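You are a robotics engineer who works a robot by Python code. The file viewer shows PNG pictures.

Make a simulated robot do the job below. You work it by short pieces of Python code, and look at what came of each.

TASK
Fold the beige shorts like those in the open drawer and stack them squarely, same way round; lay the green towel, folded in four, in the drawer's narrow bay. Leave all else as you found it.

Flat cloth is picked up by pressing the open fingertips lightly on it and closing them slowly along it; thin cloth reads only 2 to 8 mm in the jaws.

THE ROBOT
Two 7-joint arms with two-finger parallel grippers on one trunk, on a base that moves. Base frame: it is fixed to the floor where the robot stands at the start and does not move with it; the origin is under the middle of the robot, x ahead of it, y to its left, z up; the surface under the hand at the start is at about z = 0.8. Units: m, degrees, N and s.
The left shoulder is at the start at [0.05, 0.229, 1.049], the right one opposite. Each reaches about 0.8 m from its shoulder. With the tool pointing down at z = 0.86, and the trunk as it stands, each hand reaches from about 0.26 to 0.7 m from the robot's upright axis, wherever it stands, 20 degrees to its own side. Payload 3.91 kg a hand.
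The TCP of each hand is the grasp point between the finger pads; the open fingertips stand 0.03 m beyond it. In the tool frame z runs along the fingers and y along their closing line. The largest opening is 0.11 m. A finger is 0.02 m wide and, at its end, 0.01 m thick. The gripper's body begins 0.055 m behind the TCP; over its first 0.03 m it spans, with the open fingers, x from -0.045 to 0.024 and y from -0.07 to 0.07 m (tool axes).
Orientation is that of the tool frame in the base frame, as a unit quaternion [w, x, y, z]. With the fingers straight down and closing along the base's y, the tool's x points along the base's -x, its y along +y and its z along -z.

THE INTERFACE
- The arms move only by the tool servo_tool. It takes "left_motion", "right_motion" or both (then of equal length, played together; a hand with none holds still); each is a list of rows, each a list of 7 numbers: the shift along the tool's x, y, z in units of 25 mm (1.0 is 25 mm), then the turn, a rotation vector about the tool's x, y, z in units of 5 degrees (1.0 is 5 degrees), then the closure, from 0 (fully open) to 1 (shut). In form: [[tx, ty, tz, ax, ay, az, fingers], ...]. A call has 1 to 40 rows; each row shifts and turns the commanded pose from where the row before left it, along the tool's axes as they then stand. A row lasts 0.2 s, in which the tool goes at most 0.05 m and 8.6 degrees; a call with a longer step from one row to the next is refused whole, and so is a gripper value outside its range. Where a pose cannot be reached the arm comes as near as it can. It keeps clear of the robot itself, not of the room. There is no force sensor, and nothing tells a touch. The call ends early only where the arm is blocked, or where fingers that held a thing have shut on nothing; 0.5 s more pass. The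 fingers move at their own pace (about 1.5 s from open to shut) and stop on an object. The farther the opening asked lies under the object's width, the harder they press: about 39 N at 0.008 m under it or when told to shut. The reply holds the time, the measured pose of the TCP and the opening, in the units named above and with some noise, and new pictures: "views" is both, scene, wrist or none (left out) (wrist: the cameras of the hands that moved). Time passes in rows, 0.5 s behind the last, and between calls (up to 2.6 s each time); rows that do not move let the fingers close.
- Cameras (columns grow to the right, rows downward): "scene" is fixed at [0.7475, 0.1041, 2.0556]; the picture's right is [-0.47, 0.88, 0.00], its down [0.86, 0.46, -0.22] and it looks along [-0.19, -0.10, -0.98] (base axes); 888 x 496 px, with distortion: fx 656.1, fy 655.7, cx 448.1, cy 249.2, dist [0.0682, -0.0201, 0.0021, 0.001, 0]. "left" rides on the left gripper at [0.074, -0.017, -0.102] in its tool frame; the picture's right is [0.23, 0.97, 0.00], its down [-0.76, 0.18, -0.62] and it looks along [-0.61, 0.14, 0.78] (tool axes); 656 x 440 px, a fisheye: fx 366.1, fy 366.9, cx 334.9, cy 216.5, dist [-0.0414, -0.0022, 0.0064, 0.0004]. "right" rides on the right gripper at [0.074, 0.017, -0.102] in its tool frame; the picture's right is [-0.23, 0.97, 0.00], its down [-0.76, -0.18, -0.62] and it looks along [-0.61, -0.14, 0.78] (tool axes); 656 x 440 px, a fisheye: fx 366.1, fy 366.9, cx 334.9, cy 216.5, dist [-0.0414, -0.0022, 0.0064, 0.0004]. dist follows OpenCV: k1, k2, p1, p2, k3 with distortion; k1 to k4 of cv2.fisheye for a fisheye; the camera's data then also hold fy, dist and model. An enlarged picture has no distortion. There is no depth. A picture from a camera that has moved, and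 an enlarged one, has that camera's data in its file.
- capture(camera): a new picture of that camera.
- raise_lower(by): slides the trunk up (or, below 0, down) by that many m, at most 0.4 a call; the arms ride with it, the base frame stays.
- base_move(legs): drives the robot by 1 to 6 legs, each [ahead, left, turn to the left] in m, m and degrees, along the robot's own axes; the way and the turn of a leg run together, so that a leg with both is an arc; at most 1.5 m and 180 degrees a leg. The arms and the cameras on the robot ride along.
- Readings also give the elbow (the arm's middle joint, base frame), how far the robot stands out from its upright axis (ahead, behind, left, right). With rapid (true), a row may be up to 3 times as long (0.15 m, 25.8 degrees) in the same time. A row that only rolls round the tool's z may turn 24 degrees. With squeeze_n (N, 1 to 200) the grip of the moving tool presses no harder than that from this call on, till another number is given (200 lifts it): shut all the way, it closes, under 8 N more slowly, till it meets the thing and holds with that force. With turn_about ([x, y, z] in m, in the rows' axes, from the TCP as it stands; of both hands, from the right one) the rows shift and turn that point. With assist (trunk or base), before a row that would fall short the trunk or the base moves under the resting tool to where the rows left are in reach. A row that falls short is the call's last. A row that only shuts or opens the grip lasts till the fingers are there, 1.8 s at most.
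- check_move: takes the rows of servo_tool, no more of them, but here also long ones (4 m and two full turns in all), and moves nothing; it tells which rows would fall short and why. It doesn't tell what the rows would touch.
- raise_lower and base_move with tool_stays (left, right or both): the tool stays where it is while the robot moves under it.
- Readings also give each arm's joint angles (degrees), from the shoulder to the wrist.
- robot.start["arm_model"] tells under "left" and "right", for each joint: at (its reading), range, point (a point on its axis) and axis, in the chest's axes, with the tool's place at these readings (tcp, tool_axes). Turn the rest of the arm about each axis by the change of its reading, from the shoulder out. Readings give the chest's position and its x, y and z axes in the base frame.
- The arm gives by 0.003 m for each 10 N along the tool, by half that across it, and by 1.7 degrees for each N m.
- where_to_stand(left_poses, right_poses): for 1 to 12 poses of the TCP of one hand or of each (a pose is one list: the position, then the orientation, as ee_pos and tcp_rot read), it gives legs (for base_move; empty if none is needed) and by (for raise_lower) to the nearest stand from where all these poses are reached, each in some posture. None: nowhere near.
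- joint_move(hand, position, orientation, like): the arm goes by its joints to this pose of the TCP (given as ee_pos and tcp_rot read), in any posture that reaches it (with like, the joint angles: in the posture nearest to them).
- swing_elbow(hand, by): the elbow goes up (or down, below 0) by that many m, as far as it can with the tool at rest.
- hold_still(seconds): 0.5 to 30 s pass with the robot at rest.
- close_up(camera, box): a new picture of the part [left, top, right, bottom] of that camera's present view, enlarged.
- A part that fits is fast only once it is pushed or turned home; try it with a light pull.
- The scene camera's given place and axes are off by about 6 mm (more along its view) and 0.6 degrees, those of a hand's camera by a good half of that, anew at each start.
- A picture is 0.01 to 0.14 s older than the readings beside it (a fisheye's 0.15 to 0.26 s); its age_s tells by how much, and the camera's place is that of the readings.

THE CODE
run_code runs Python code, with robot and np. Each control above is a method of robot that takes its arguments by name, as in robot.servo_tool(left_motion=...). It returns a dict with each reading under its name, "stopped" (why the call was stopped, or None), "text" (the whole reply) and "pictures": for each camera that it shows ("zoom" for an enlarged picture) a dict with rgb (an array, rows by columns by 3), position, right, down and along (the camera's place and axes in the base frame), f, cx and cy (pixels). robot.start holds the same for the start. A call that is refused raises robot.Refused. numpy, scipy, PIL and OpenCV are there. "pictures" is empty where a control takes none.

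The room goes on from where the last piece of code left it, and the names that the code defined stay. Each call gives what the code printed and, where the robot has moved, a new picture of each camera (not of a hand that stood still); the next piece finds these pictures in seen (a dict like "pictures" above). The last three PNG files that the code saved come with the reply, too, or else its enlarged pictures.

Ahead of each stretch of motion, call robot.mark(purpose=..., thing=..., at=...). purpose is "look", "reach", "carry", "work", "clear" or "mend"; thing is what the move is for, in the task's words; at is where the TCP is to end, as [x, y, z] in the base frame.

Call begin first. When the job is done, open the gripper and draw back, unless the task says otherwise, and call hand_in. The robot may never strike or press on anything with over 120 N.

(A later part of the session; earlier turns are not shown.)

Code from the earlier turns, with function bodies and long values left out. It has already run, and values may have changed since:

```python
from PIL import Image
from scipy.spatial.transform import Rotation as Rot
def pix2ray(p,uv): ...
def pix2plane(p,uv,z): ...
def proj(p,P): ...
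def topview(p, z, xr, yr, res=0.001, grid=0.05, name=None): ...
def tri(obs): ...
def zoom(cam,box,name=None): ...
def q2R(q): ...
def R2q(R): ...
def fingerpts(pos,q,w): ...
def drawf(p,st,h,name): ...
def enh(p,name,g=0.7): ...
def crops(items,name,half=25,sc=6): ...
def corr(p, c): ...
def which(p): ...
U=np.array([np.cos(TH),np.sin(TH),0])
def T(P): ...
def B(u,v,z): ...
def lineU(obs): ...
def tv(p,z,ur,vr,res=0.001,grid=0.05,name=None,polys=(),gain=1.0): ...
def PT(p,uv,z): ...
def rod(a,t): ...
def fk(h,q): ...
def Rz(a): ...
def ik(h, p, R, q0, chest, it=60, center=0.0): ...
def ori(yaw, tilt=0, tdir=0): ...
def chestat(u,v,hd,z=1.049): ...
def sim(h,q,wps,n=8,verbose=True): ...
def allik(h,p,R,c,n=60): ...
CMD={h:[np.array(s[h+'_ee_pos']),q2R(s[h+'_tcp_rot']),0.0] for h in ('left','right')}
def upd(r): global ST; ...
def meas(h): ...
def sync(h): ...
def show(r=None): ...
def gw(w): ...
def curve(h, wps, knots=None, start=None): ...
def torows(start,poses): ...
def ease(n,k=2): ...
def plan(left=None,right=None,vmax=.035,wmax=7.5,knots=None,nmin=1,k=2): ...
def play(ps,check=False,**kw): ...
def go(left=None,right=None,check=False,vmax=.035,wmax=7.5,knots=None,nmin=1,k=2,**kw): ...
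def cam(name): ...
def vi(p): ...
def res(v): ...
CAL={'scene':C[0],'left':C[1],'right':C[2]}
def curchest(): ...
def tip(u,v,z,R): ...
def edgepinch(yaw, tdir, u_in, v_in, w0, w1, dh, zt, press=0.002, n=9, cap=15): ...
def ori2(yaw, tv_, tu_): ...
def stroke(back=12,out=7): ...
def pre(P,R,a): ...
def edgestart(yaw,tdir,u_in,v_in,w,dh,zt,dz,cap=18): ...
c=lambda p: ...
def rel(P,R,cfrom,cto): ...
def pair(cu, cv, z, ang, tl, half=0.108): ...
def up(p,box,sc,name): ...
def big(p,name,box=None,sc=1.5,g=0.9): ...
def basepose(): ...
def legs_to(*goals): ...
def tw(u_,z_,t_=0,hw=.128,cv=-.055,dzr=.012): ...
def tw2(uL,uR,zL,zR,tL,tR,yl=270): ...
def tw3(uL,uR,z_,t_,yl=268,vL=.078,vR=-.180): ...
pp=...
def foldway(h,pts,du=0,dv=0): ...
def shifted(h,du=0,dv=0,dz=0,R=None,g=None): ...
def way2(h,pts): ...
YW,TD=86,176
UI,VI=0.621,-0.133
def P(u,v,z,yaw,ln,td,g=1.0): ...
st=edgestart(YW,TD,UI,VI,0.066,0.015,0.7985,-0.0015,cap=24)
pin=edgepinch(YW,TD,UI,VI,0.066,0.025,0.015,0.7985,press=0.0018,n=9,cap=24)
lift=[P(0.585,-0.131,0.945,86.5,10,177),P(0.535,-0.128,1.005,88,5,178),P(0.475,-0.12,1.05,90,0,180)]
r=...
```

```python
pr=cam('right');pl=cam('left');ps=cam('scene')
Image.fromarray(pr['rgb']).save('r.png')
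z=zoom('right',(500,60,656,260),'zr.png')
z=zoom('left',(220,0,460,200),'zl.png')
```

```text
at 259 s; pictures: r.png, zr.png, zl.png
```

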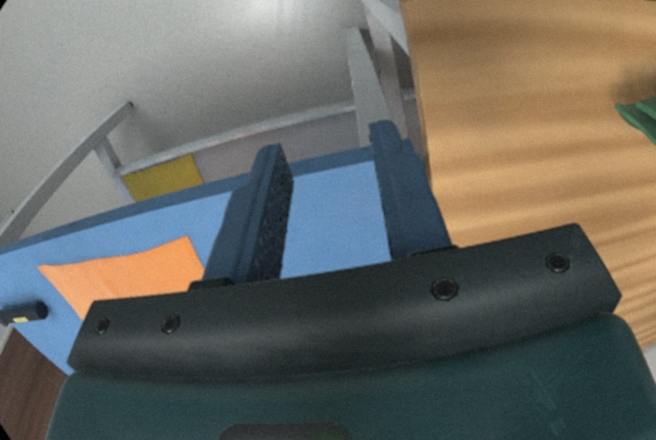

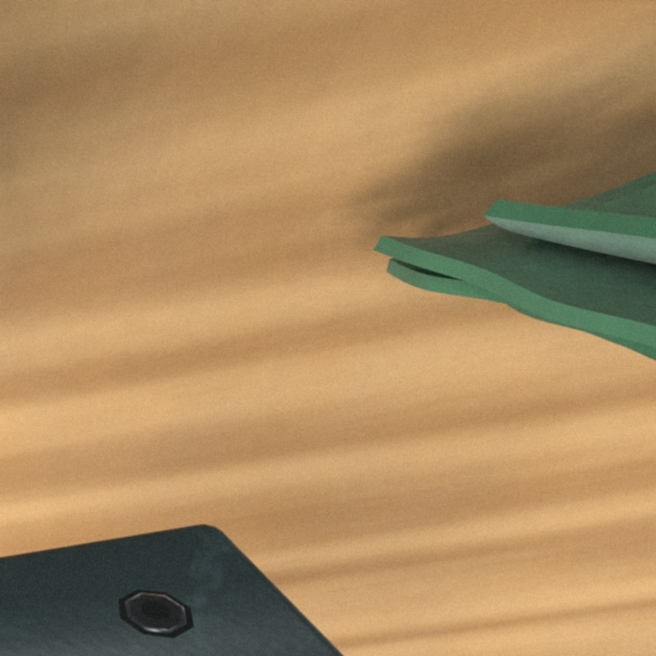

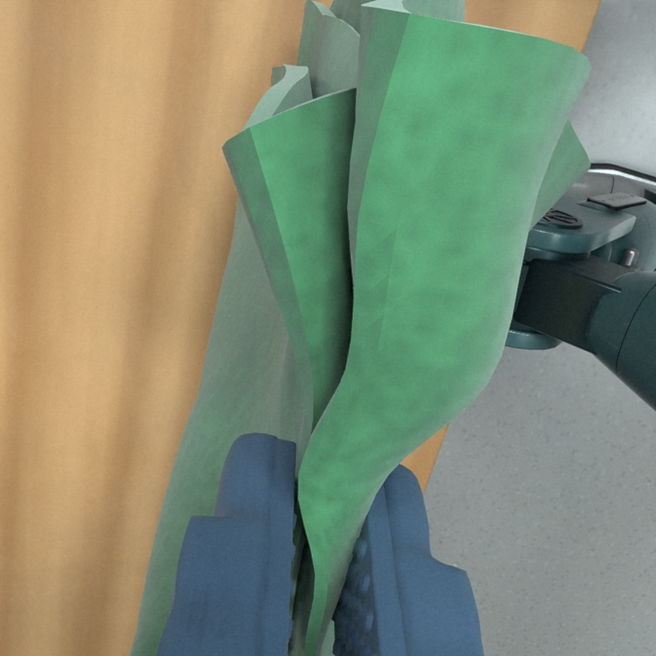

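```python
robot.mark(purpose='carry',thing='green towel, to the narrow bay',at=[float(x) for x in B(0.275,0.407,0.72)])
lg=legs_to((-0.19,0.06,0),(-0.215,0.345,0));print(lg)
r=upd(robot.base_move(legs=lg));sync('left');sync('right');show()
print(basepose(),T(CMD['left'][0]+0.03*CMD['left'][1][:,2]))
ps=cam('scene')
z=zoom('scene',(560,100,800,380),'zs.png')
```

```text
[[-0.29628423152104294, 0.23619086210702356, 0.10253356816172765], [-0.024999999999999994, 0.285, 0.0]]
t 264.9 stopped None base [-0.163, 0.3683, -7.4] chest z 1.0638 out [0.42, 0.3, 0.4, 0.56]
  left [0.1532 0.4051 1.0799] err mm [0. 0. 0.] deg 0.0 w 0.0094 [117.1, 25.9, -82.6, 102.9, -61.3, 102.5, -8.0] elb [0.09 0.69 1.2 ]
  right [0.109  0.1153 0.9499] err mm [0. 0. 0.] deg 0.0 w 0.0342 [111.0, 64.4, -95.8, 133.0, 105.7, -93.5, 68.5] elb [-0.02 -0.16  1.12]
[-0.2085  0.3446 -0.1025] [0.1532 0.4052 1.0499]
at 265 s; pictures: scene, right, left, zs.png
```

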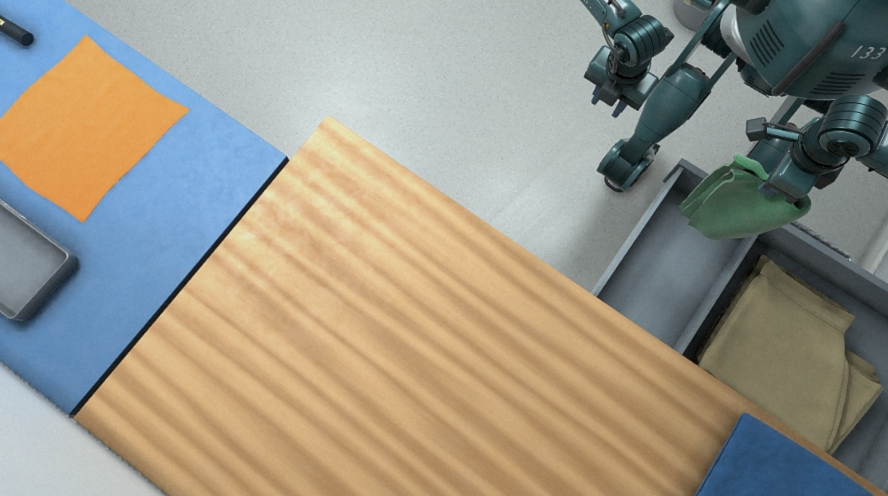

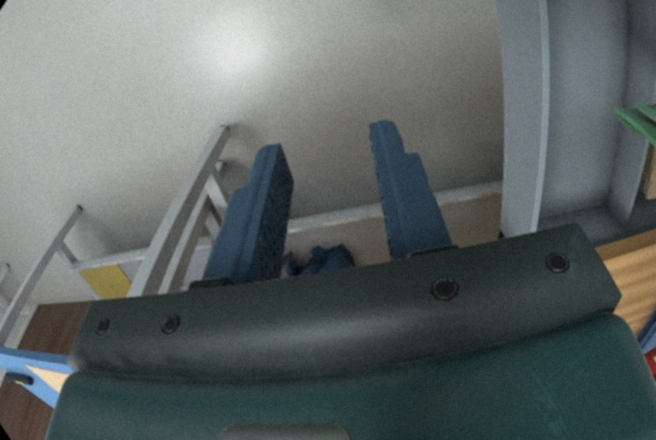

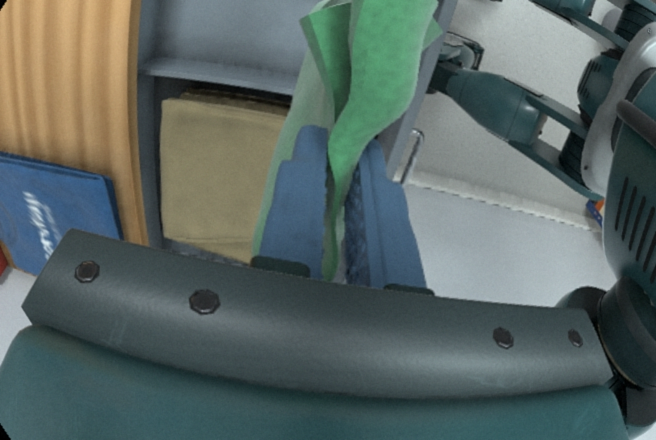

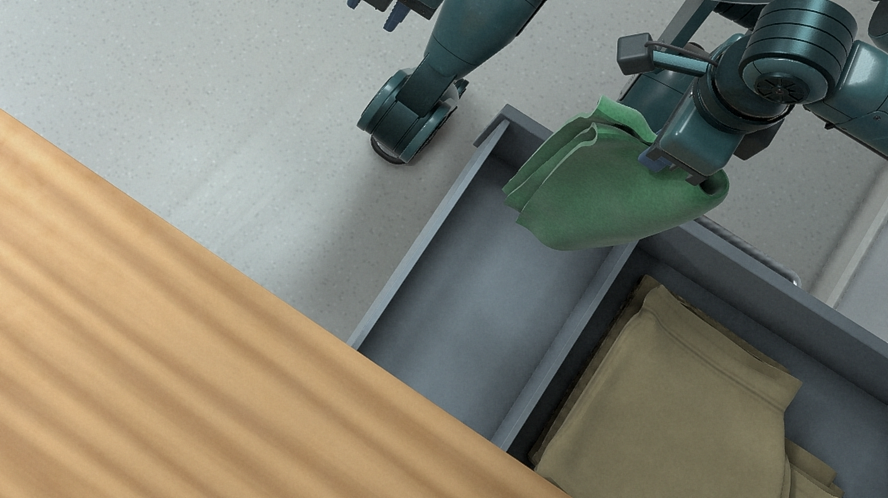

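```python
zs=c(zoom('scene',(660,135,830,255),'zs.png'))
zr=corr(zoom('right',(560,60,656,200),'zr.png'),CAL['right'])
ps=cam('scene')
tv(ps,0.83,(0.0,0.42),(0.25,0.62),res=0.0006,name='tv_now.png')
```

```text
at 267 s; pictures: zs.png, zr.png, tv_now.png
```

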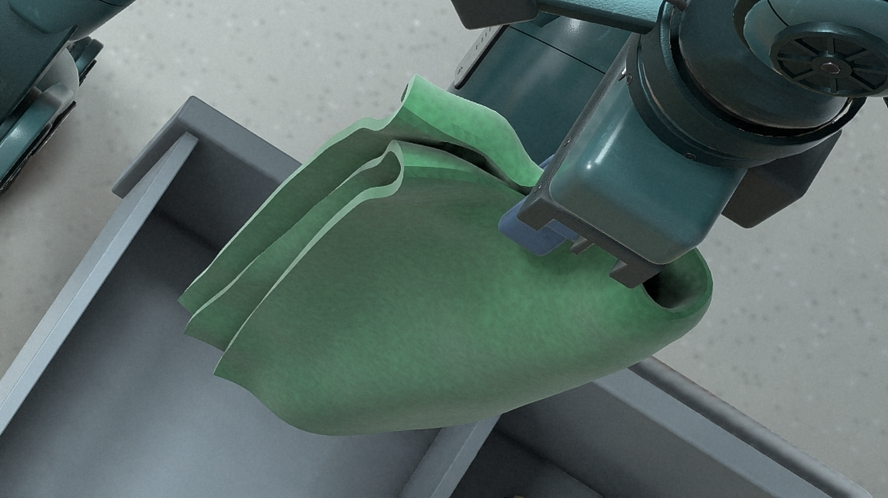

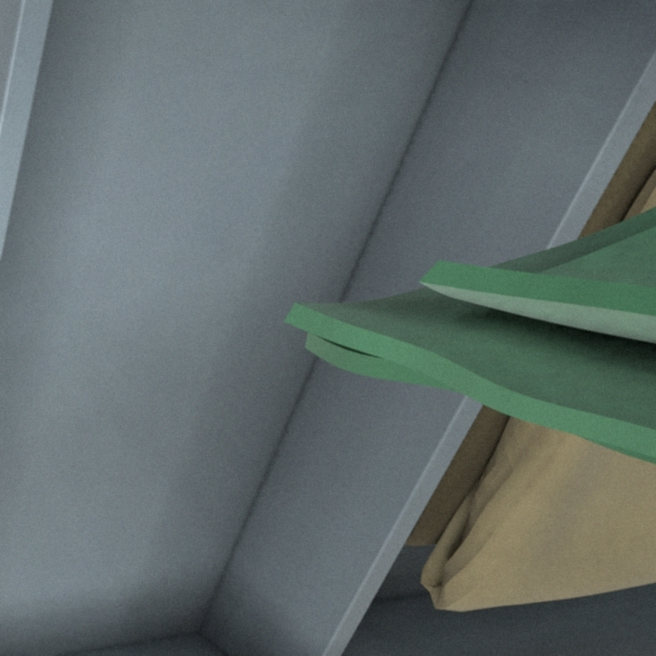

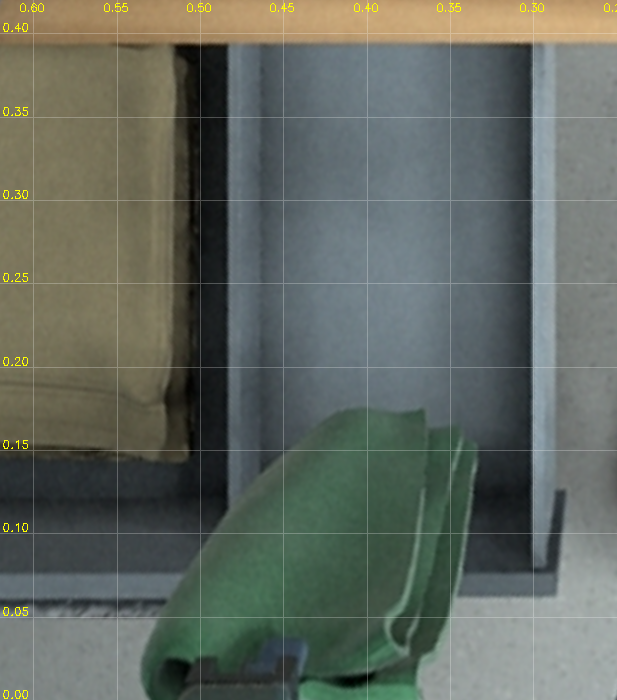

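```python
V=0.406
lay1=[P(0.125,V,0.995,90,0,180),P(0.094,V,0.935,90,0,180),P(0.10,V,0.908,90,2,180),P(0.13,V,0.88,90,8,180),P(0.182,V,0.836,90,14,180),P(0.24,V,0.782,90,14,180)]
lay2=[P(0.288,V,0.725,90,6,180),P(0.311,V,0.693,90,0,180)]
r=go(left=lay1+lay2,check=True,vmax=0.022,k=3)
if 'every row' in r['text']:
    robot.mark(purpose='carry',thing='green towel, into the narrow bay',at=[float(x) for x in lay2[-1][0]])
    r=go(left=lay1,vmax=0.02,k=3);show()
    ps=cam('scene')
    z=zoom('scene',(580,140,790,370),'zs.png')
    z=zoom('right',(490,0,656,240),'zr.png')
```

```text
Traceback (most recent call last):
  File "code112", line 4, in <module>
    r=go(left=lay1+lay2,check=True,vmax=0.022,k=3)
  File "code14", line 63, in go
    return play(plan(left,right,vmax,wmax,knots,nmin,k),check,**kw)
  File "code14", line 52, in play
    assert n<=40
           ^^^^^
AssertionError
at 267 s; pictures: none, as the robot has not moved
```

```python
def kn(h,w):
    pts=[CMD[h][0]]+[x[0] for x in w];L=np.linalg.norm(np.diff(pts,axis=0),axis=1);return np.r_[0,np.cumsum(L)]/L.sum()
r=go(left=lay1+lay2,check=True,vmax=0.03,k=3,knots=kn('left',lay1+lay2))
if 'every row' in r['text']:
    robot.mark(purpose='carry',thing='green towel, into the narrow bay',at=[float(x) for x in lay2[-1][0]])
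    r=go(left=lay1,vmax=0.02,k=3,knots=kn('left',lay1));show()
    ps=cam('scene')
    z=zoom('scene',(580,140,790,370),'zs.png')
    z=zoom('right',(490,0,656,240),'zr.png')
```

```text
Traceback (most recent call last):
  File "code113", line 3, in <module>
    r=go(left=lay1+lay2,check=True,vmax=0.03,k=3,knots=kn('left',lay1+lay2))
  File "code14", line 63, in go
    return play(plan(left,right,vmax,wmax,knots,nmin,k),check,**kw)
  File "code14", line 52, in play
    assert n<=40
           ^^^^^
AssertionError
at 267 s; pictures: none, as the robot has not moved
```

```python
print(T(CMD['left'][0]),CMD['left'][2]);print(CMD['left'][1]);print(lay1[0][1])
for w in lay1+lay2: print(T(w[0]),np.degrees(Rot.from_matrix(w[1]@CMD['left'][1].T).magnitude()))
print(kn('left',lay1+lay2))
pp=plan(left=lay1+lay2,vmax=0.03,k=3,knots=kn('left',lay1+lay2));print(len(pp['left']))
rows=np.array(torows(CMD['left'],pp['left']));print(np.round(np.linalg.norm(rows[:,:3],axis=1)*.025,3));print(np.round(np.linalg.norm(rows[:,3:6],axis=1)*5,1))
```

```text
Traceback (most recent call last):
  File "code114", line 1, in <module>
    print(T(CMD['left'][0]),CMD['left'][2]);print(CMD['left'][1]);print(lay1[0][1])
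          ~^^^^^^^^^^^^^^^^
  File "code8", line 7, in T
    def T(P): P=np.array(P,float);return np.stack([P@U,P@V,P[...,2]],-1)
                                                       ~^~
ValueError: matmul: Input operand 1 does not have enough dimensions (has 0, gufunc core with signature (n?,k),(k,m?)->(n?,m?) requires 1)
at 267 s; pictures: none, as the robot has not moved
```

```python
print(U)
V=np.cross([0,0,1.],U);print(V)
print('tips now',T(CMD['left'][0]+0.03*CMD['left'][1][:,2]),basepose())
vb=0.406
lay1=[P(0.125,vb,0.995,90,0,180),P(0.094,vb,0.935,90,0,180),P(0.10,vb,0.908,90,2,180),P(0.13,vb,0.88,90,8,180),P(0.182,vb,0.836,90,14,180),P(0.24,vb,0.782,90,14,180)]
lay2=[P(0.288,vb,0.725,90,6,180),P(0.311,vb,0.693,90,0,180)]
for w in lay1+lay2: print(w[0],T(w[0]))
r=go(left=lay1+lay2,check=True,vmax=0.022,k=3,knots=kn('left',lay1+lay2))
```

```text
[ 0.9919 -0.127   0.    ]
[ 0.127   0.9919 -0.    ]
tips now [0.1532 0.4052 1.0499] [-0.2085  0.3446 -0.1025]
[0.1756 0.3868 1.025 ] [0.125 0.406 1.025]
[0.1448 0.3908 0.965 ] [0.094 0.406 0.965]
[0.1518 0.3899 0.938 ] [0.101 0.406 0.938]
[0.1847 0.3857 0.9097] [0.1342 0.406  0.9097]
[0.2393 0.3787 0.8651] [0.1893 0.406  0.8651]
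[0.2968 0.3713 0.8111] [0.2473 0.406  0.8111]
[0.3403 0.3657 0.7548] [0.2911 0.406  0.7548]
[0.3601 0.3632 0.723 ] [0.311 0.406 0.723]
26 rows: every row is in reach
at 267 s; pictures: scene
```

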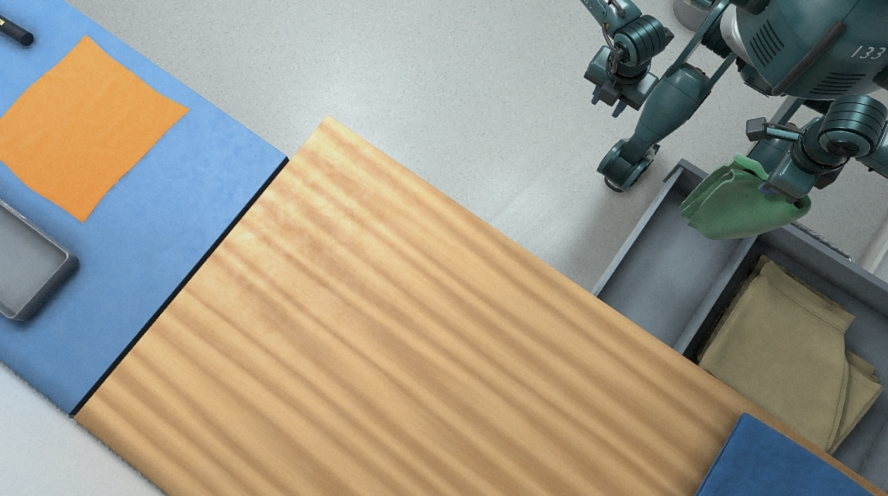

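```python
robot.mark(purpose='carry',thing='green towel, into the narrow bay',at=[float(x) for x in lay2[-1][0]])
r=go(left=lay1,vmax=0.02,k=3,knots=kn('left',lay1));show()
ps=cam('scene')
z=zoom('scene',(580,140,790,370),'zs.png')
z=zoom('right',(490,0,656,240),'zr.png')
```

```text
t 271.5 stopped None base [-0.163, 0.3686, -7.4] chest z 1.0645 out [0.56, 0.3, 0.38, 0.56]
  left [0.2479 0.4067 0.8104] err mm [ 0.6  0.7 -0.7] deg 0.2 w 0.0094 [87.7, 19.5, -99.4, 81.3, -78.3, 86.6, -29.4] elb [0.14 0.66 1.05]
  right [0.1091 0.1153 0.9498] err mm [ 0.1  0.  -0.1] deg 0.0 w 0.0342 [110.9, 64.4, -95.8, 133.1, 105.5, -93.4, 68.6] elb [-0.02 -0.16  1.12]
at 272 s; pictures: scene, left, zs.png, zr.png
```

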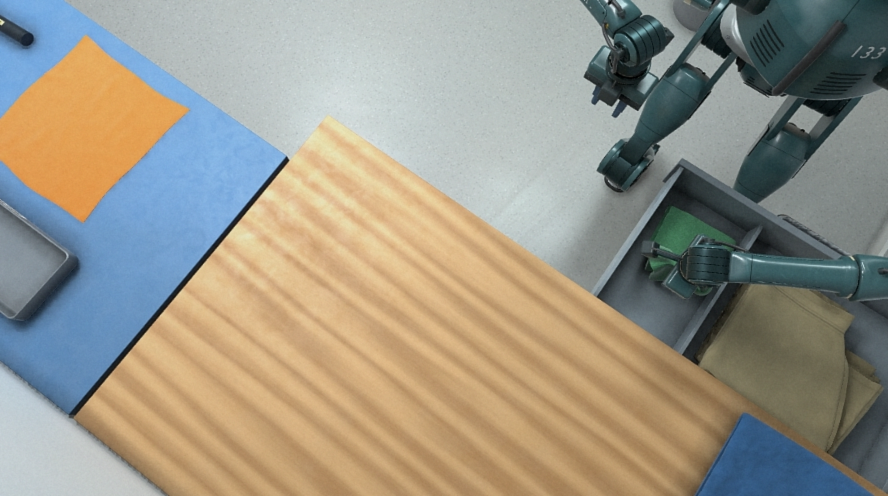

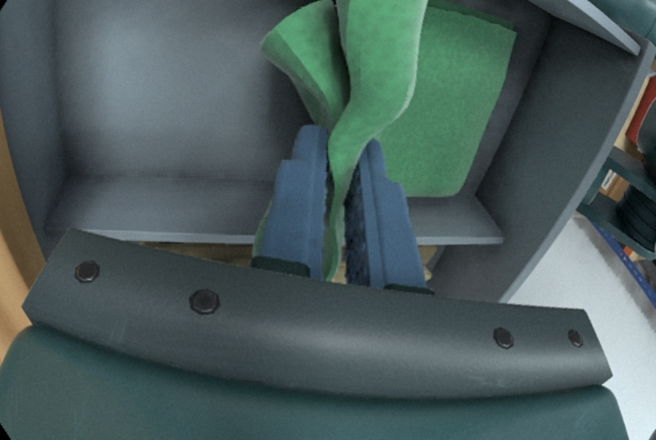

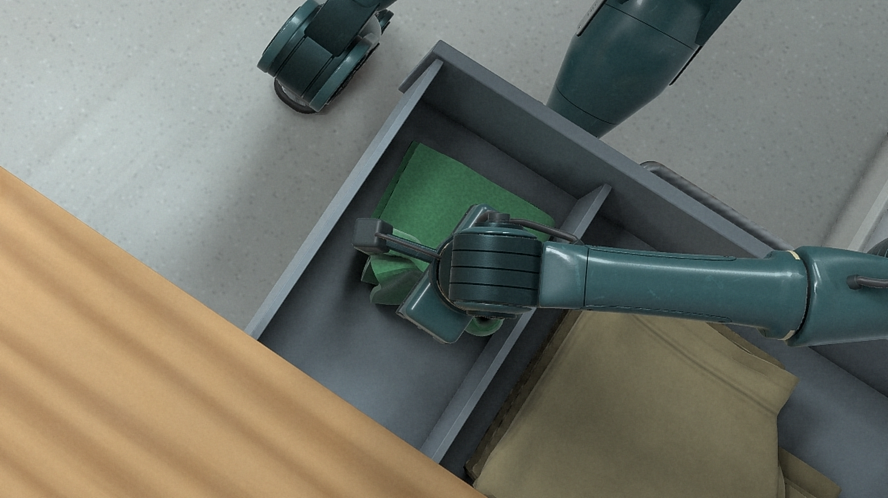

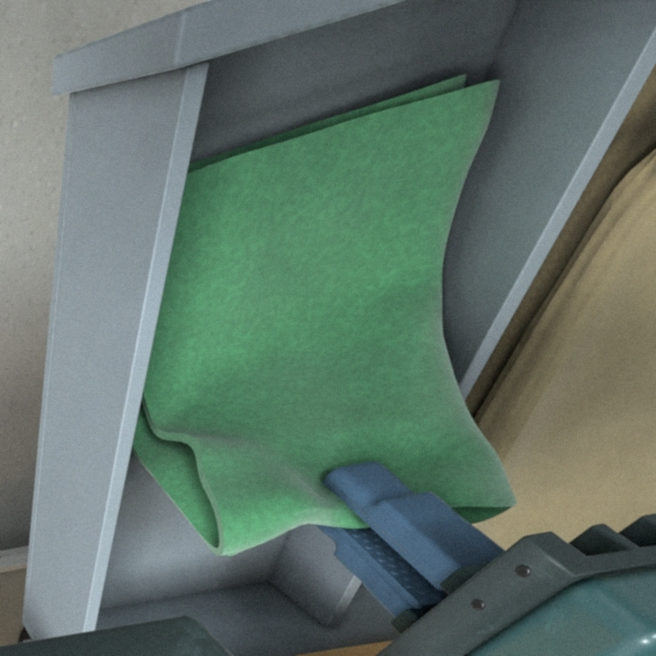

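```python
pl=cam('left');ps=cam('scene')
print('near corners',PT(pl,[(516,30),(460,194)],0.682))
print('floor: back wall',PT(pl,[(62,60),(68,172)],0.668),'divider foot',PT(pl,[(120,177),(250,183)],0.668))
print('table edge',PT(pl,[(2,130),(20,190),(42,250)],0.80))
tv(ps,0.682,(0.0,0.42),(0.25,0.62),res=0.0006,name='tv_now.png',gain=1.3)
z=zoom('left',(0,0,330,300),'zl.png')
```

```text
near corners [[0.087  0.3361 0.682 ]
 [0.0709 0.4968 0.682 ]]
floor: back wall [[0.4091 0.4059 0.668 ]
 [0.4167 0.4991 0.668 ]] divider foot [[0.3685 0.5039 0.668 ]
 [0.2609 0.5068 0.668 ]]
table edge [[0.3723 0.3905 0.8   ]
 [0.3711 0.4169 0.8   ]
 [0.3709 0.4496 0.8   ]]
at 272 s; pictures: tv_now.png, zl.png
```

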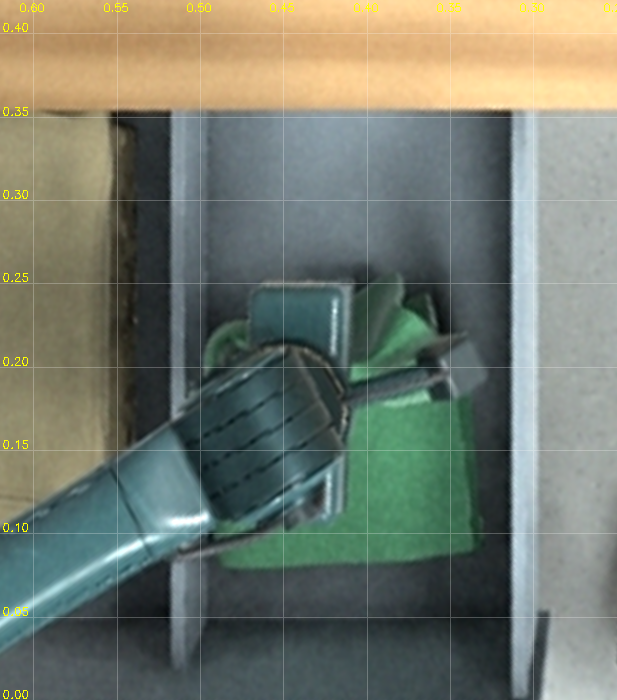

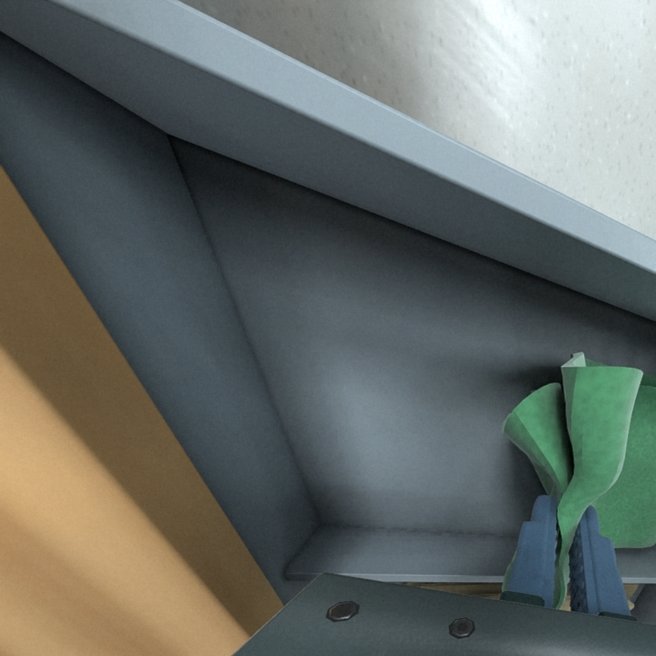

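```python
zq=corr(z,CAL['left'])
print('table top edge',PT(zq,[(3,345),(120,487),(225,608)],0.80))
lay2=[P(0.279,0.406,0.732,90,9,180),P(0.304,0.405,0.694,90,5,180)]
robot.mark(purpose='carry',thing='green towel, into the narrow bay',at=[float(x) for x in lay2[-1][0]])
e=PT(zq,[(120,487)],0.80)[0][0]
if e>0.381:
    r=go(left=lay2,vmax=0.016,k=3,knots=kn('left',lay2));show()
    z=zoom('scene',(580,140,790,370),'zs.png')
    z=zoom('right',(490,60,656,300),'zr.png')
```

```text
table top edge [[0.3908 0.3652 0.8   ]
 [0.3919 0.4002 0.8   ]
 [0.392  0.4579 0.8   ]]
t 274.1 stopped None base [-0.163, 0.3686, -7.4] chest z 1.0645 out [0.59, 0.3, 0.35, 0.56]
  left [0.3062 0.4053 0.7246] err mm [-0.4  0.3  0.7] deg 0.4 w 0.0094 [80.0, 13.1, -103.1, 65.6, -88.2, 75.4, -37.4] elb [0.14 0.62 1.01]
  right [0.1089 0.1153 0.9498] err mm [-0.1 -0.  -0.1] deg 0.0 w 0.0342 [110.9, 64.4, -95.8, 133.1, 105.5, -93.4, 68.5] elb [-0.02 -0.16  1.12]
at 274 s; pictures: scene, left, zs.png, zr.png
```

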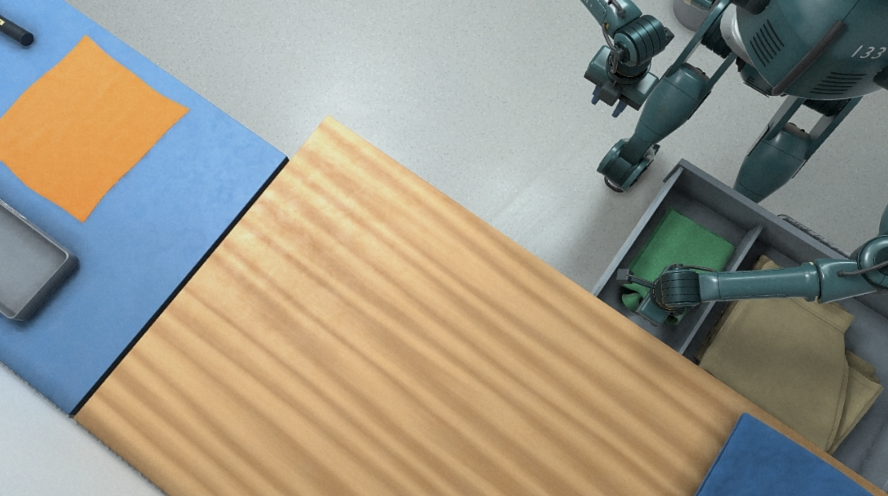

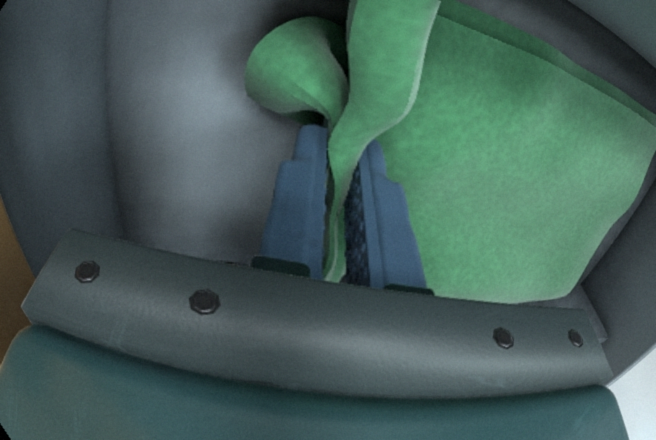

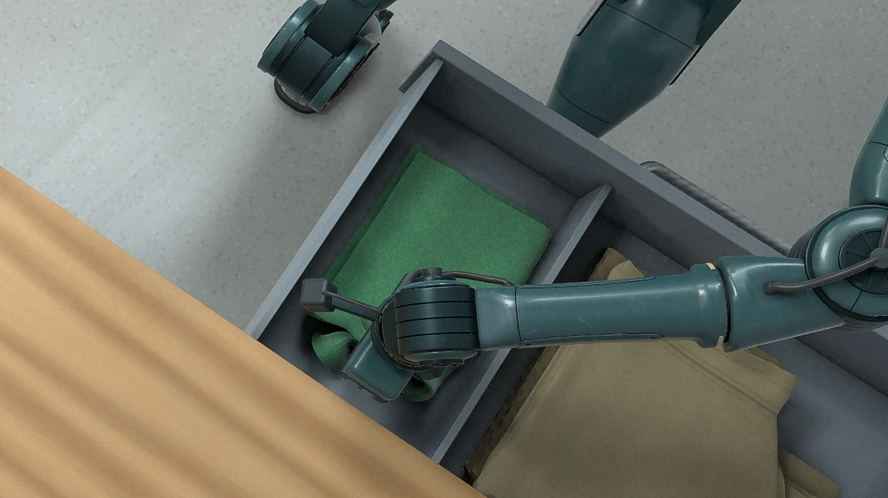

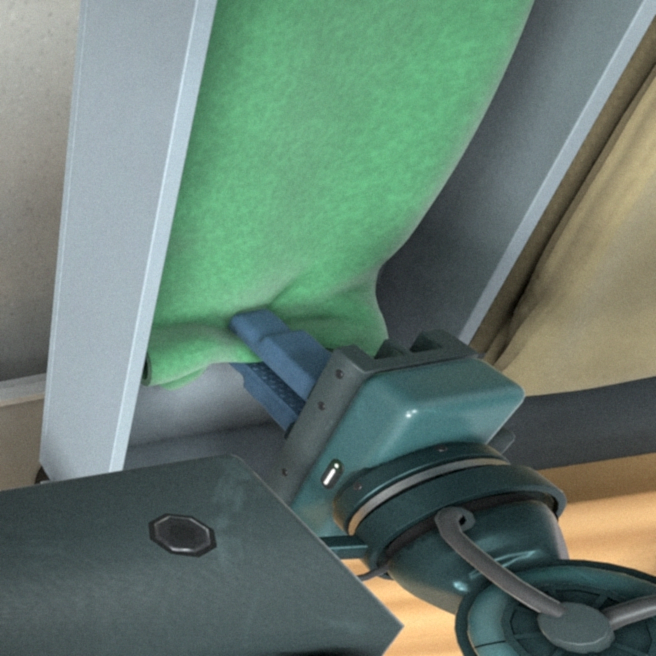

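```python
z=zoom('left',(220,0,460,200),'zl.png')
z2=zoom('scene',(600,260,700,340),'zs.png')
```

```text
at 274 s; pictures: zl.png, zs.png
```

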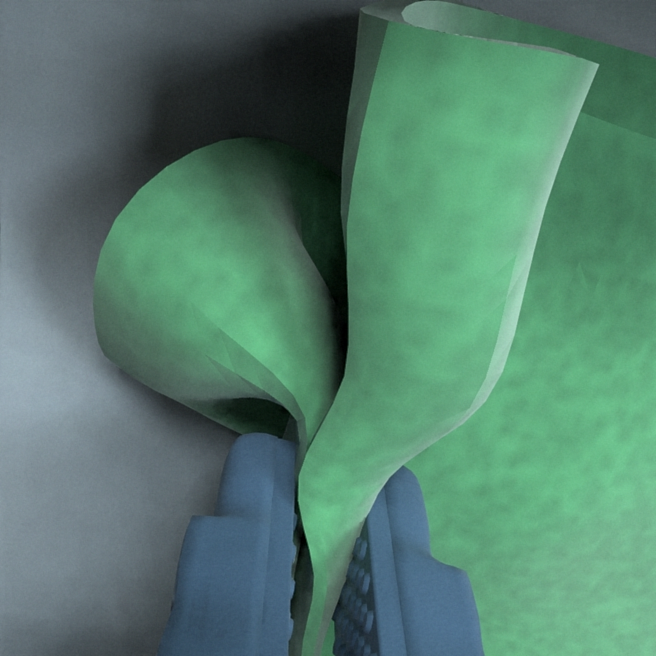

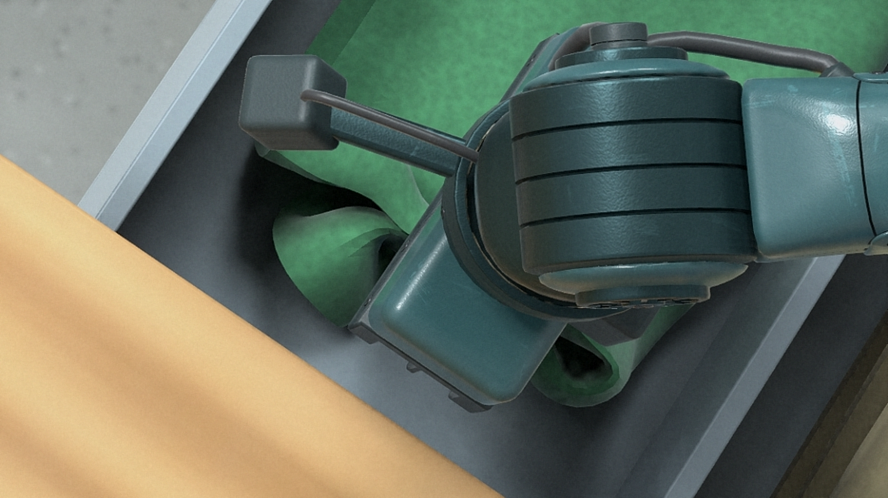

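```python
zq=corr(z,CAL['left'])
print('cone',PT(zq,[(105,355),(130,200),(240,140)],0.675),PT(c(z2),[(345,330),(275,240)],0.675))
robot.mark(purpose='clear',thing='green towel',at=[float(x) for x in B(0.31,0.405,0.73)])
r=go(left=[P(0.307,0.406,0.700,90,4,180,gw(0.034))],nmin=4);show()
z=zoom('left',(200,0,480,240),'zl.png')
z2=zoom('scene',(600,260,700,340),'zs.png')
```

```text
cone [[0.3437 0.3961 0.675 ]
 [0.3416 0.37   0.675 ]
 [0.3257 0.358  0.675 ]] [[0.3359 0.3959 0.675 ]
 [0.3235 0.3603 0.675 ]]
t 275.2 stopped None base [-0.163, 0.3686, -7.4] chest z 1.0645 out [0.58, 0.3, 0.35, 0.56]
  left [0.3086 0.4067 0.73  ] err mm [-0.5  0.7  0.1] deg 0.3 w 0.0338 [80.8, 13.8, -103.3, 67.3, -89.3, 74.8, -36.2] elb [0.14 0.63 1.01]
  right [0.1091 0.1152 0.9498] err mm [ 0.  -0.1 -0.1] deg 0.0 w 0.0342 [110.9, 64.4, -95.8, 133.1, 105.6, -93.4, 68.5] elb [-0.02 -0.16  1.12]
at 275 s; pictures: scene, left, zl.png, zs.png
```

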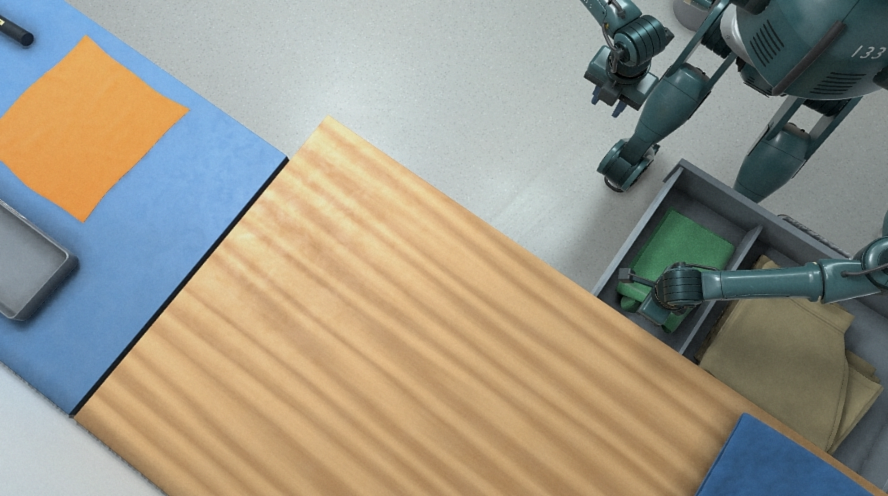

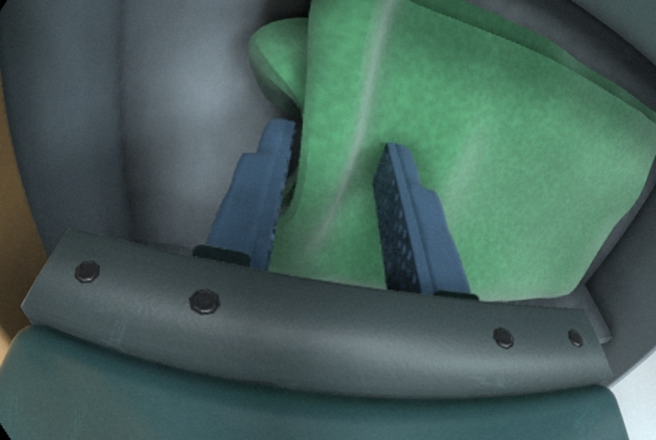

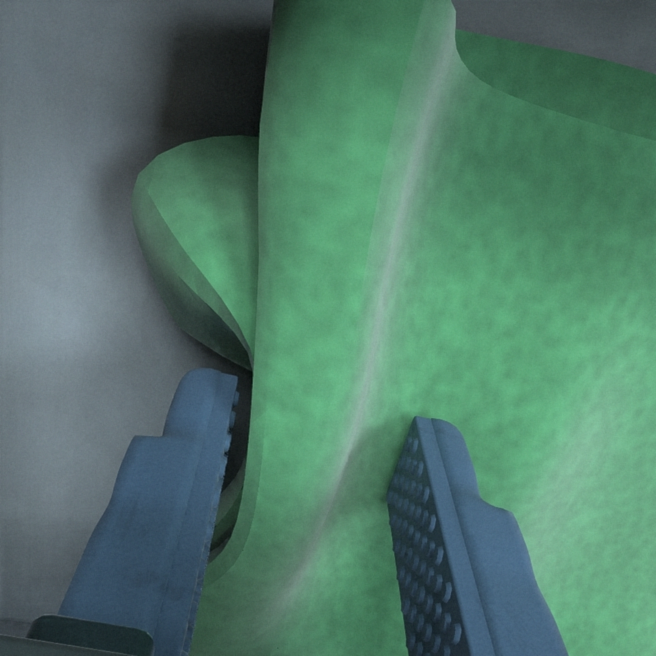

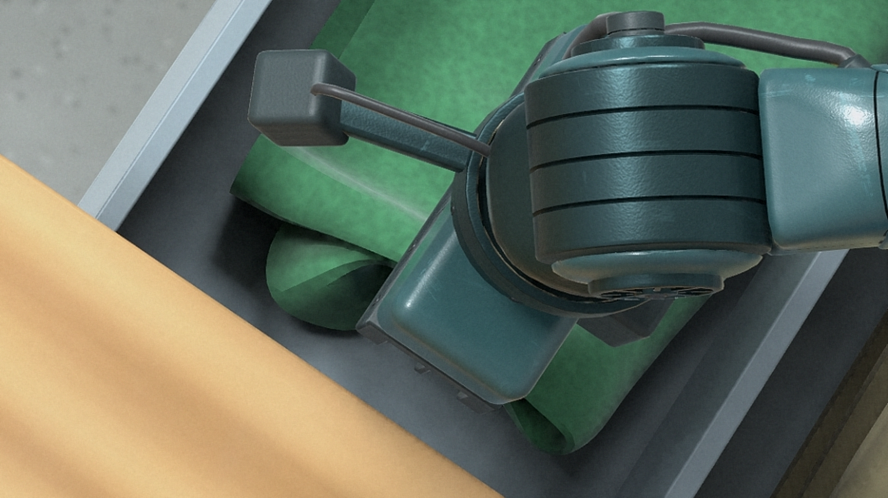

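```python
def bright(p,name,g=0.6):
    Image.fromarray((255*(p['rgb']/255.)**g).astype(np.uint8)).save(name)
za=corr(zoom('left',(235,0,345,130)),CAL['left']);bright(za,'zl.png')
zb=c(zoom('scene',(612,280,662,325)));bright(zb,'zs.png')
zc=corr(zoom('right',(510,170,600,250)),CAL['right']);bright(zc,'zr.png')
print(za['rgb'].shape,zb['rgb'].shape)
```

```text
(656, 656, 3) (498, 888, 3)
at 275 s; pictures: zl.png, zs.png, zr.png
```

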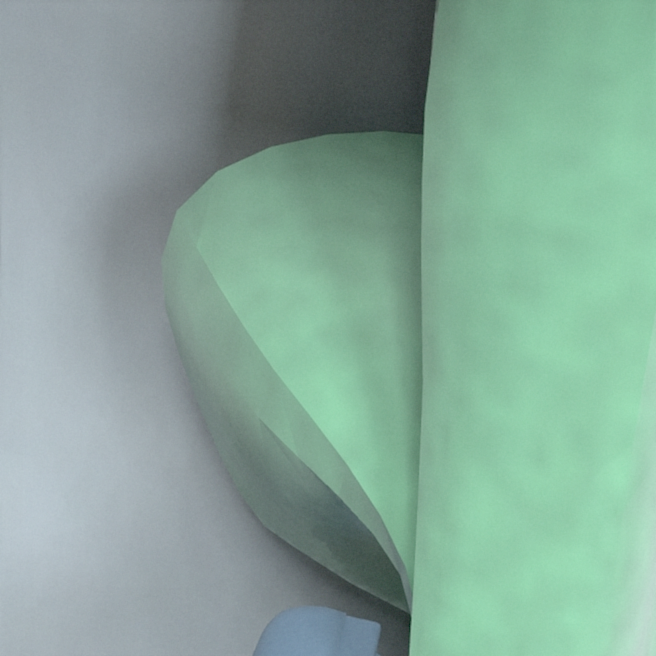

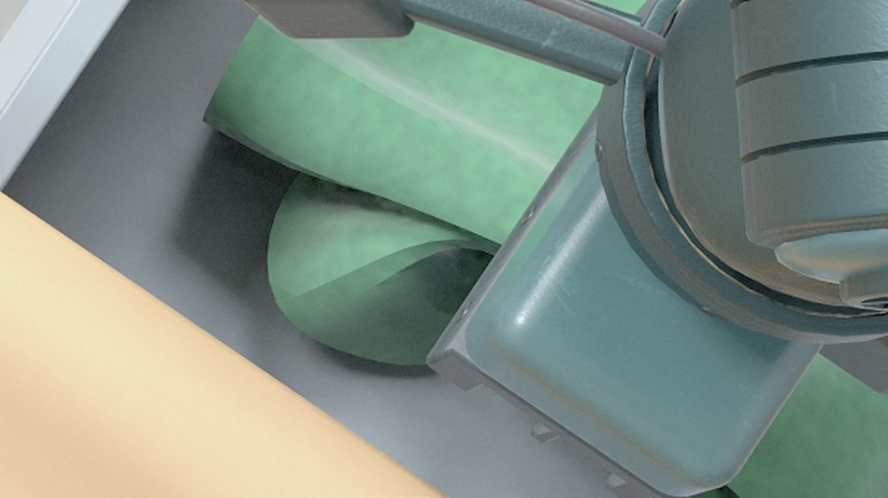

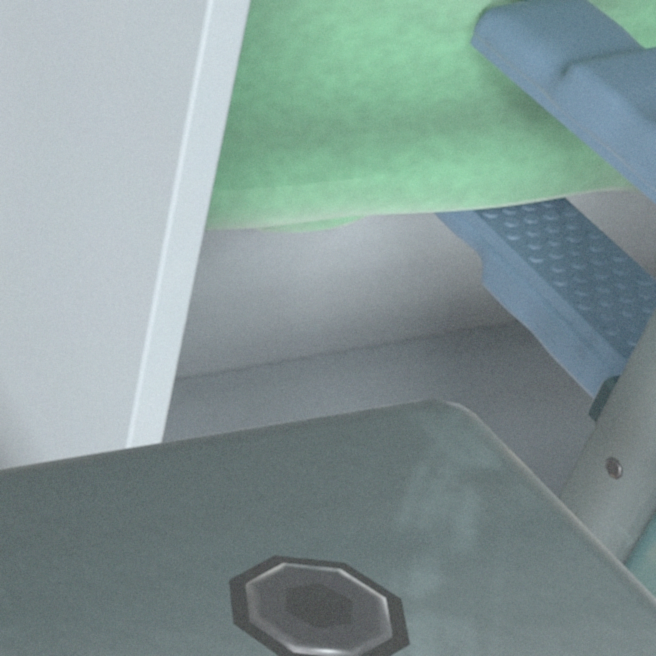

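```python
for a,b in [((192,228),(287,300)),((260,420),(376,287)),((385,520),(450,240))]:
    X,e=tri([(za,a),(zb,b)]);print(T(X),e)
print('outline left cam z=.675',PT(za,[(420,135),(270,147),(180,205),(163,280),(230,480),(265,528),(410,612)],0.675))
print('outline scene z=.675',PT(zb,[(298,175),(268,260),(300,330),(360,360),(425,365)],0.675))
print('top nose scene z=.70',PT(zb,[(205,120),(300,170),(495,245)],0.705))
print('top nose left z=.70',PT(za,[(437,5),(422,260),(412,600)],0.705))
X,e=tri([(za,(424,200)),(zb,(330,182))]);print(T(X),e)
print('rail corner, scene',PT(zb,[(428,360)],0.79),PT(zb,[(428,360)],0.81))
```

```text
[0.3458 0.367  0.7001] [array([0.8, 5.6]), array([-2.5, -0.6])]
[0.3379 0.3773 0.7125] [array([3.7, 9.9]), array([-4.7, -0.1])]
[0.3259 0.3818 0.7197] [array([15.9, 26.4]), array([-13.3,   2.4])]
outline left cam z=.675 [[0.3282 0.3599 0.675 ]
 [0.3419 0.3639 0.675 ]
 [0.3498 0.3706 0.675 ]
 [0.351  0.3777 0.675 ]
 [0.3428 0.3963 0.675 ]
 [0.3386 0.4009 0.675 ]
 [0.3211 0.4075 0.675 ]]
outline scene z=.675 [[0.3169 0.3594 0.675 ]
 [0.3342 0.3635 0.675 ]
 [0.3421 0.3756 0.675 ]
 [0.3403 0.3879 0.675 ]
 [0.3339 0.3985 0.675 ]]
top nose scene z=.70 [[0.3271 0.3362 0.705 ]
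 [0.3248 0.3557 0.705 ]
 [0.3156 0.3929 0.705 ]]
top nose left z=.70 [[0.3292 0.3471 0.705 ]
 [0.3273 0.364  0.705 ]
 [0.3232 0.3927 0.705 ]]
[0.3281 0.3585 0.7191] [array([ 1.1, 22. ]), array([-7.5, -2.5])]
rail corner, scene [[0.3656 0.3819 0.79  ]] [[0.3713 0.379  0.81  ]]
at 275 s; pictures: none, as the robot has not moved
```

```python
def plough(uo,v,zo,w,ln):
    # outer fingertip: inner face at uo, lowest corner at zo
    s,cs_=np.sin(np.radians(ln)),np.cos(np.radians(ln));R=ori(90,ln,180)
    return (tip(uo-w/2*cs_,v,zo+(w/2+0.01)*s,R),R,gw(w))
def clearance(ps_):
    m=1
    for p,R,g in ps_:
        w=0.11*(1-g);hw=max(0.058,w/2+0.015)
        for zz,h in [(-0.055,hw),(-0.085,hw),(-0.11,0.056),(-0.13,0.056)]:
            for y in (-h,h):
                for x in (-0.045,0.024):
                    q=T(p+R@np.array([x,y,zz]))
                    m=min(m,np.hypot(max(0.387-q[0],0),max(q[2]-0.80,0)))
    return m
w1=[plough(0.326,0.421,0.697,0.06,6),plough(0.329,0.429,0.686,0.085,9),plough(0.330,0.429,0.6705,0.10,11)]
w2=[plough(0.331,0.365,0.6705,0.10,11)]
pp=plan(left=w1,nmin=7);print('clearance to the table edge',clearance(pp['left']),clearance(w2))
r=go(left=w1+w2,check=True)
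if 'every row' in r['text'] and clearance(pp['left'])>0.01:
    robot.mark(purpose='mend',thing='green towel, curled corner',at=[float(x) for x in w2[-1][0]])
    r=play(pp);show()
    z=zoom('left',(120,0,400,240),'zl.png')
    z2=zoom('scene',(600,260,700,340),'zs.png')
```

```text
clearance to the table edge 0.01780239639890613 0.019332557779982384
6 rows: every row is in reach
t 276.9 stopped None base [-0.163, 0.3686, -7.4] chest z 1.0645 out [0.59, 0.3, 0.36, 0.56]
  left [0.2866 0.4294 0.712 ] err mm [-0.1  0.4  0.6] deg 0.2 w 0.0994 [78.4, 16.5, -103.0, 67.2, -85.5, 77.5, -39.9] elb [0.13 0.64 1.  ]
  right [0.1091 0.1152 0.9498] err mm [ 0.  -0.1 -0.1] deg 0.0 w 0.0342 [110.9, 64.4, -95.8, 133.1, 105.6, -93.4, 68.6] elb [-0.02 -0.16  1.12]
at 277 s; pictures: scene, left, zl.png, zs.png
```

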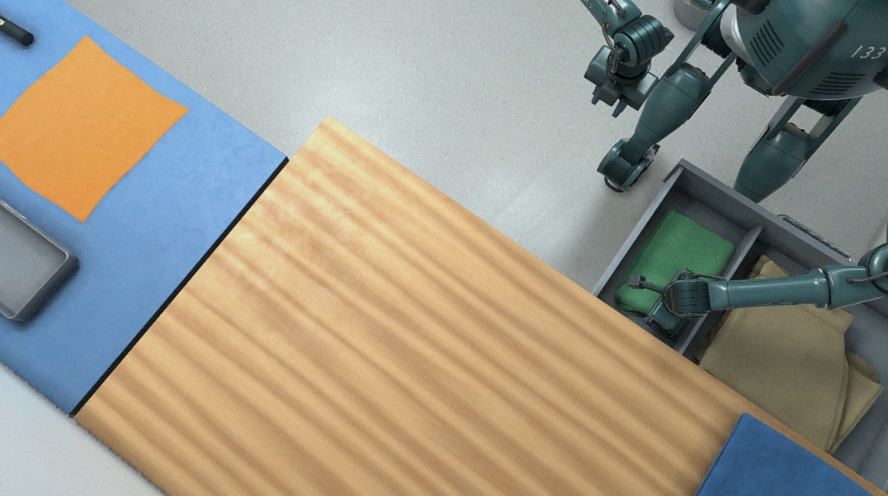

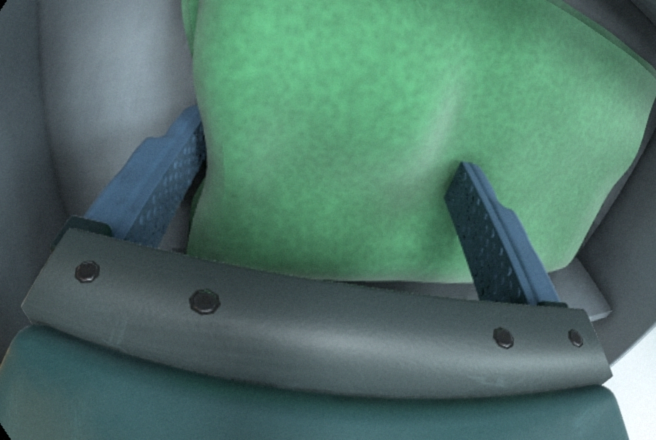

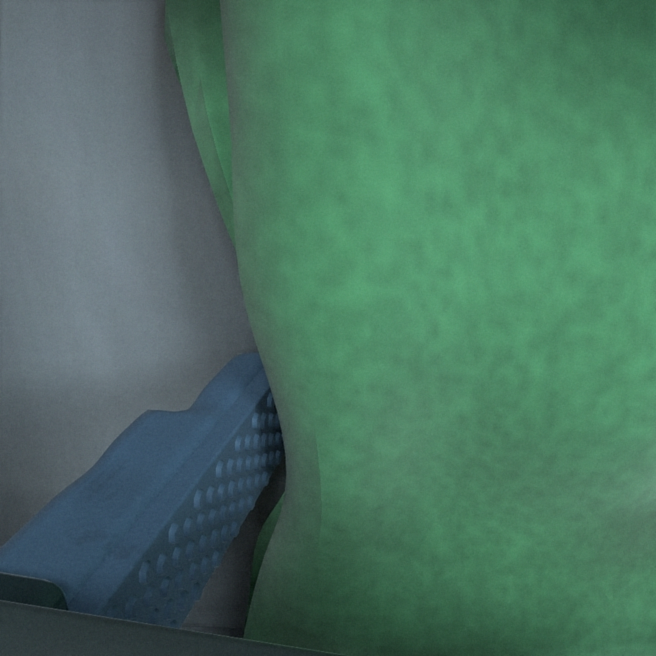

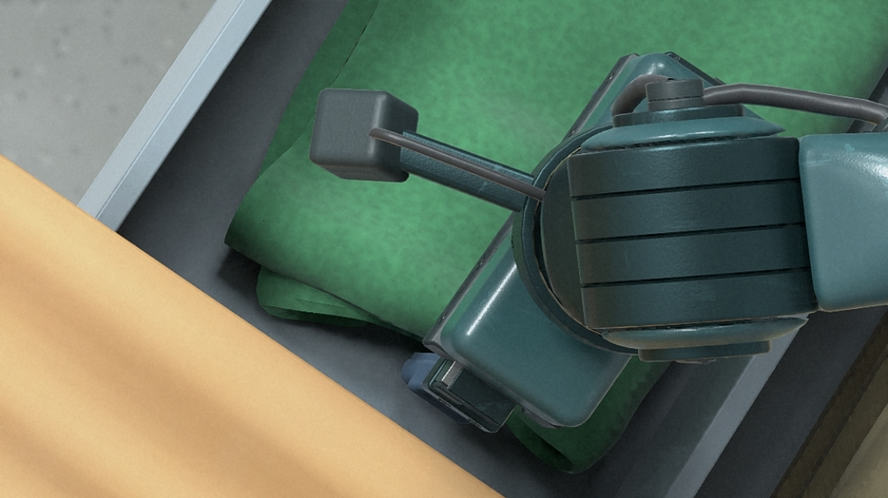

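```python
zb=c(zoom('scene',(610,282,665,330)));bright(zb,'zs.png')
za=corr(zoom('left',(130,0,260,140)),CAL['left']);bright(za,'zl.png')
tv(zb,0.68,(0.28,0.37),(0.32,0.44),res=0.0002,grid=0.01,name='tv_now.png',gain=1.6)
```

```text
at 277 s; pictures: zs.png, zl.png, tv_now.png
```

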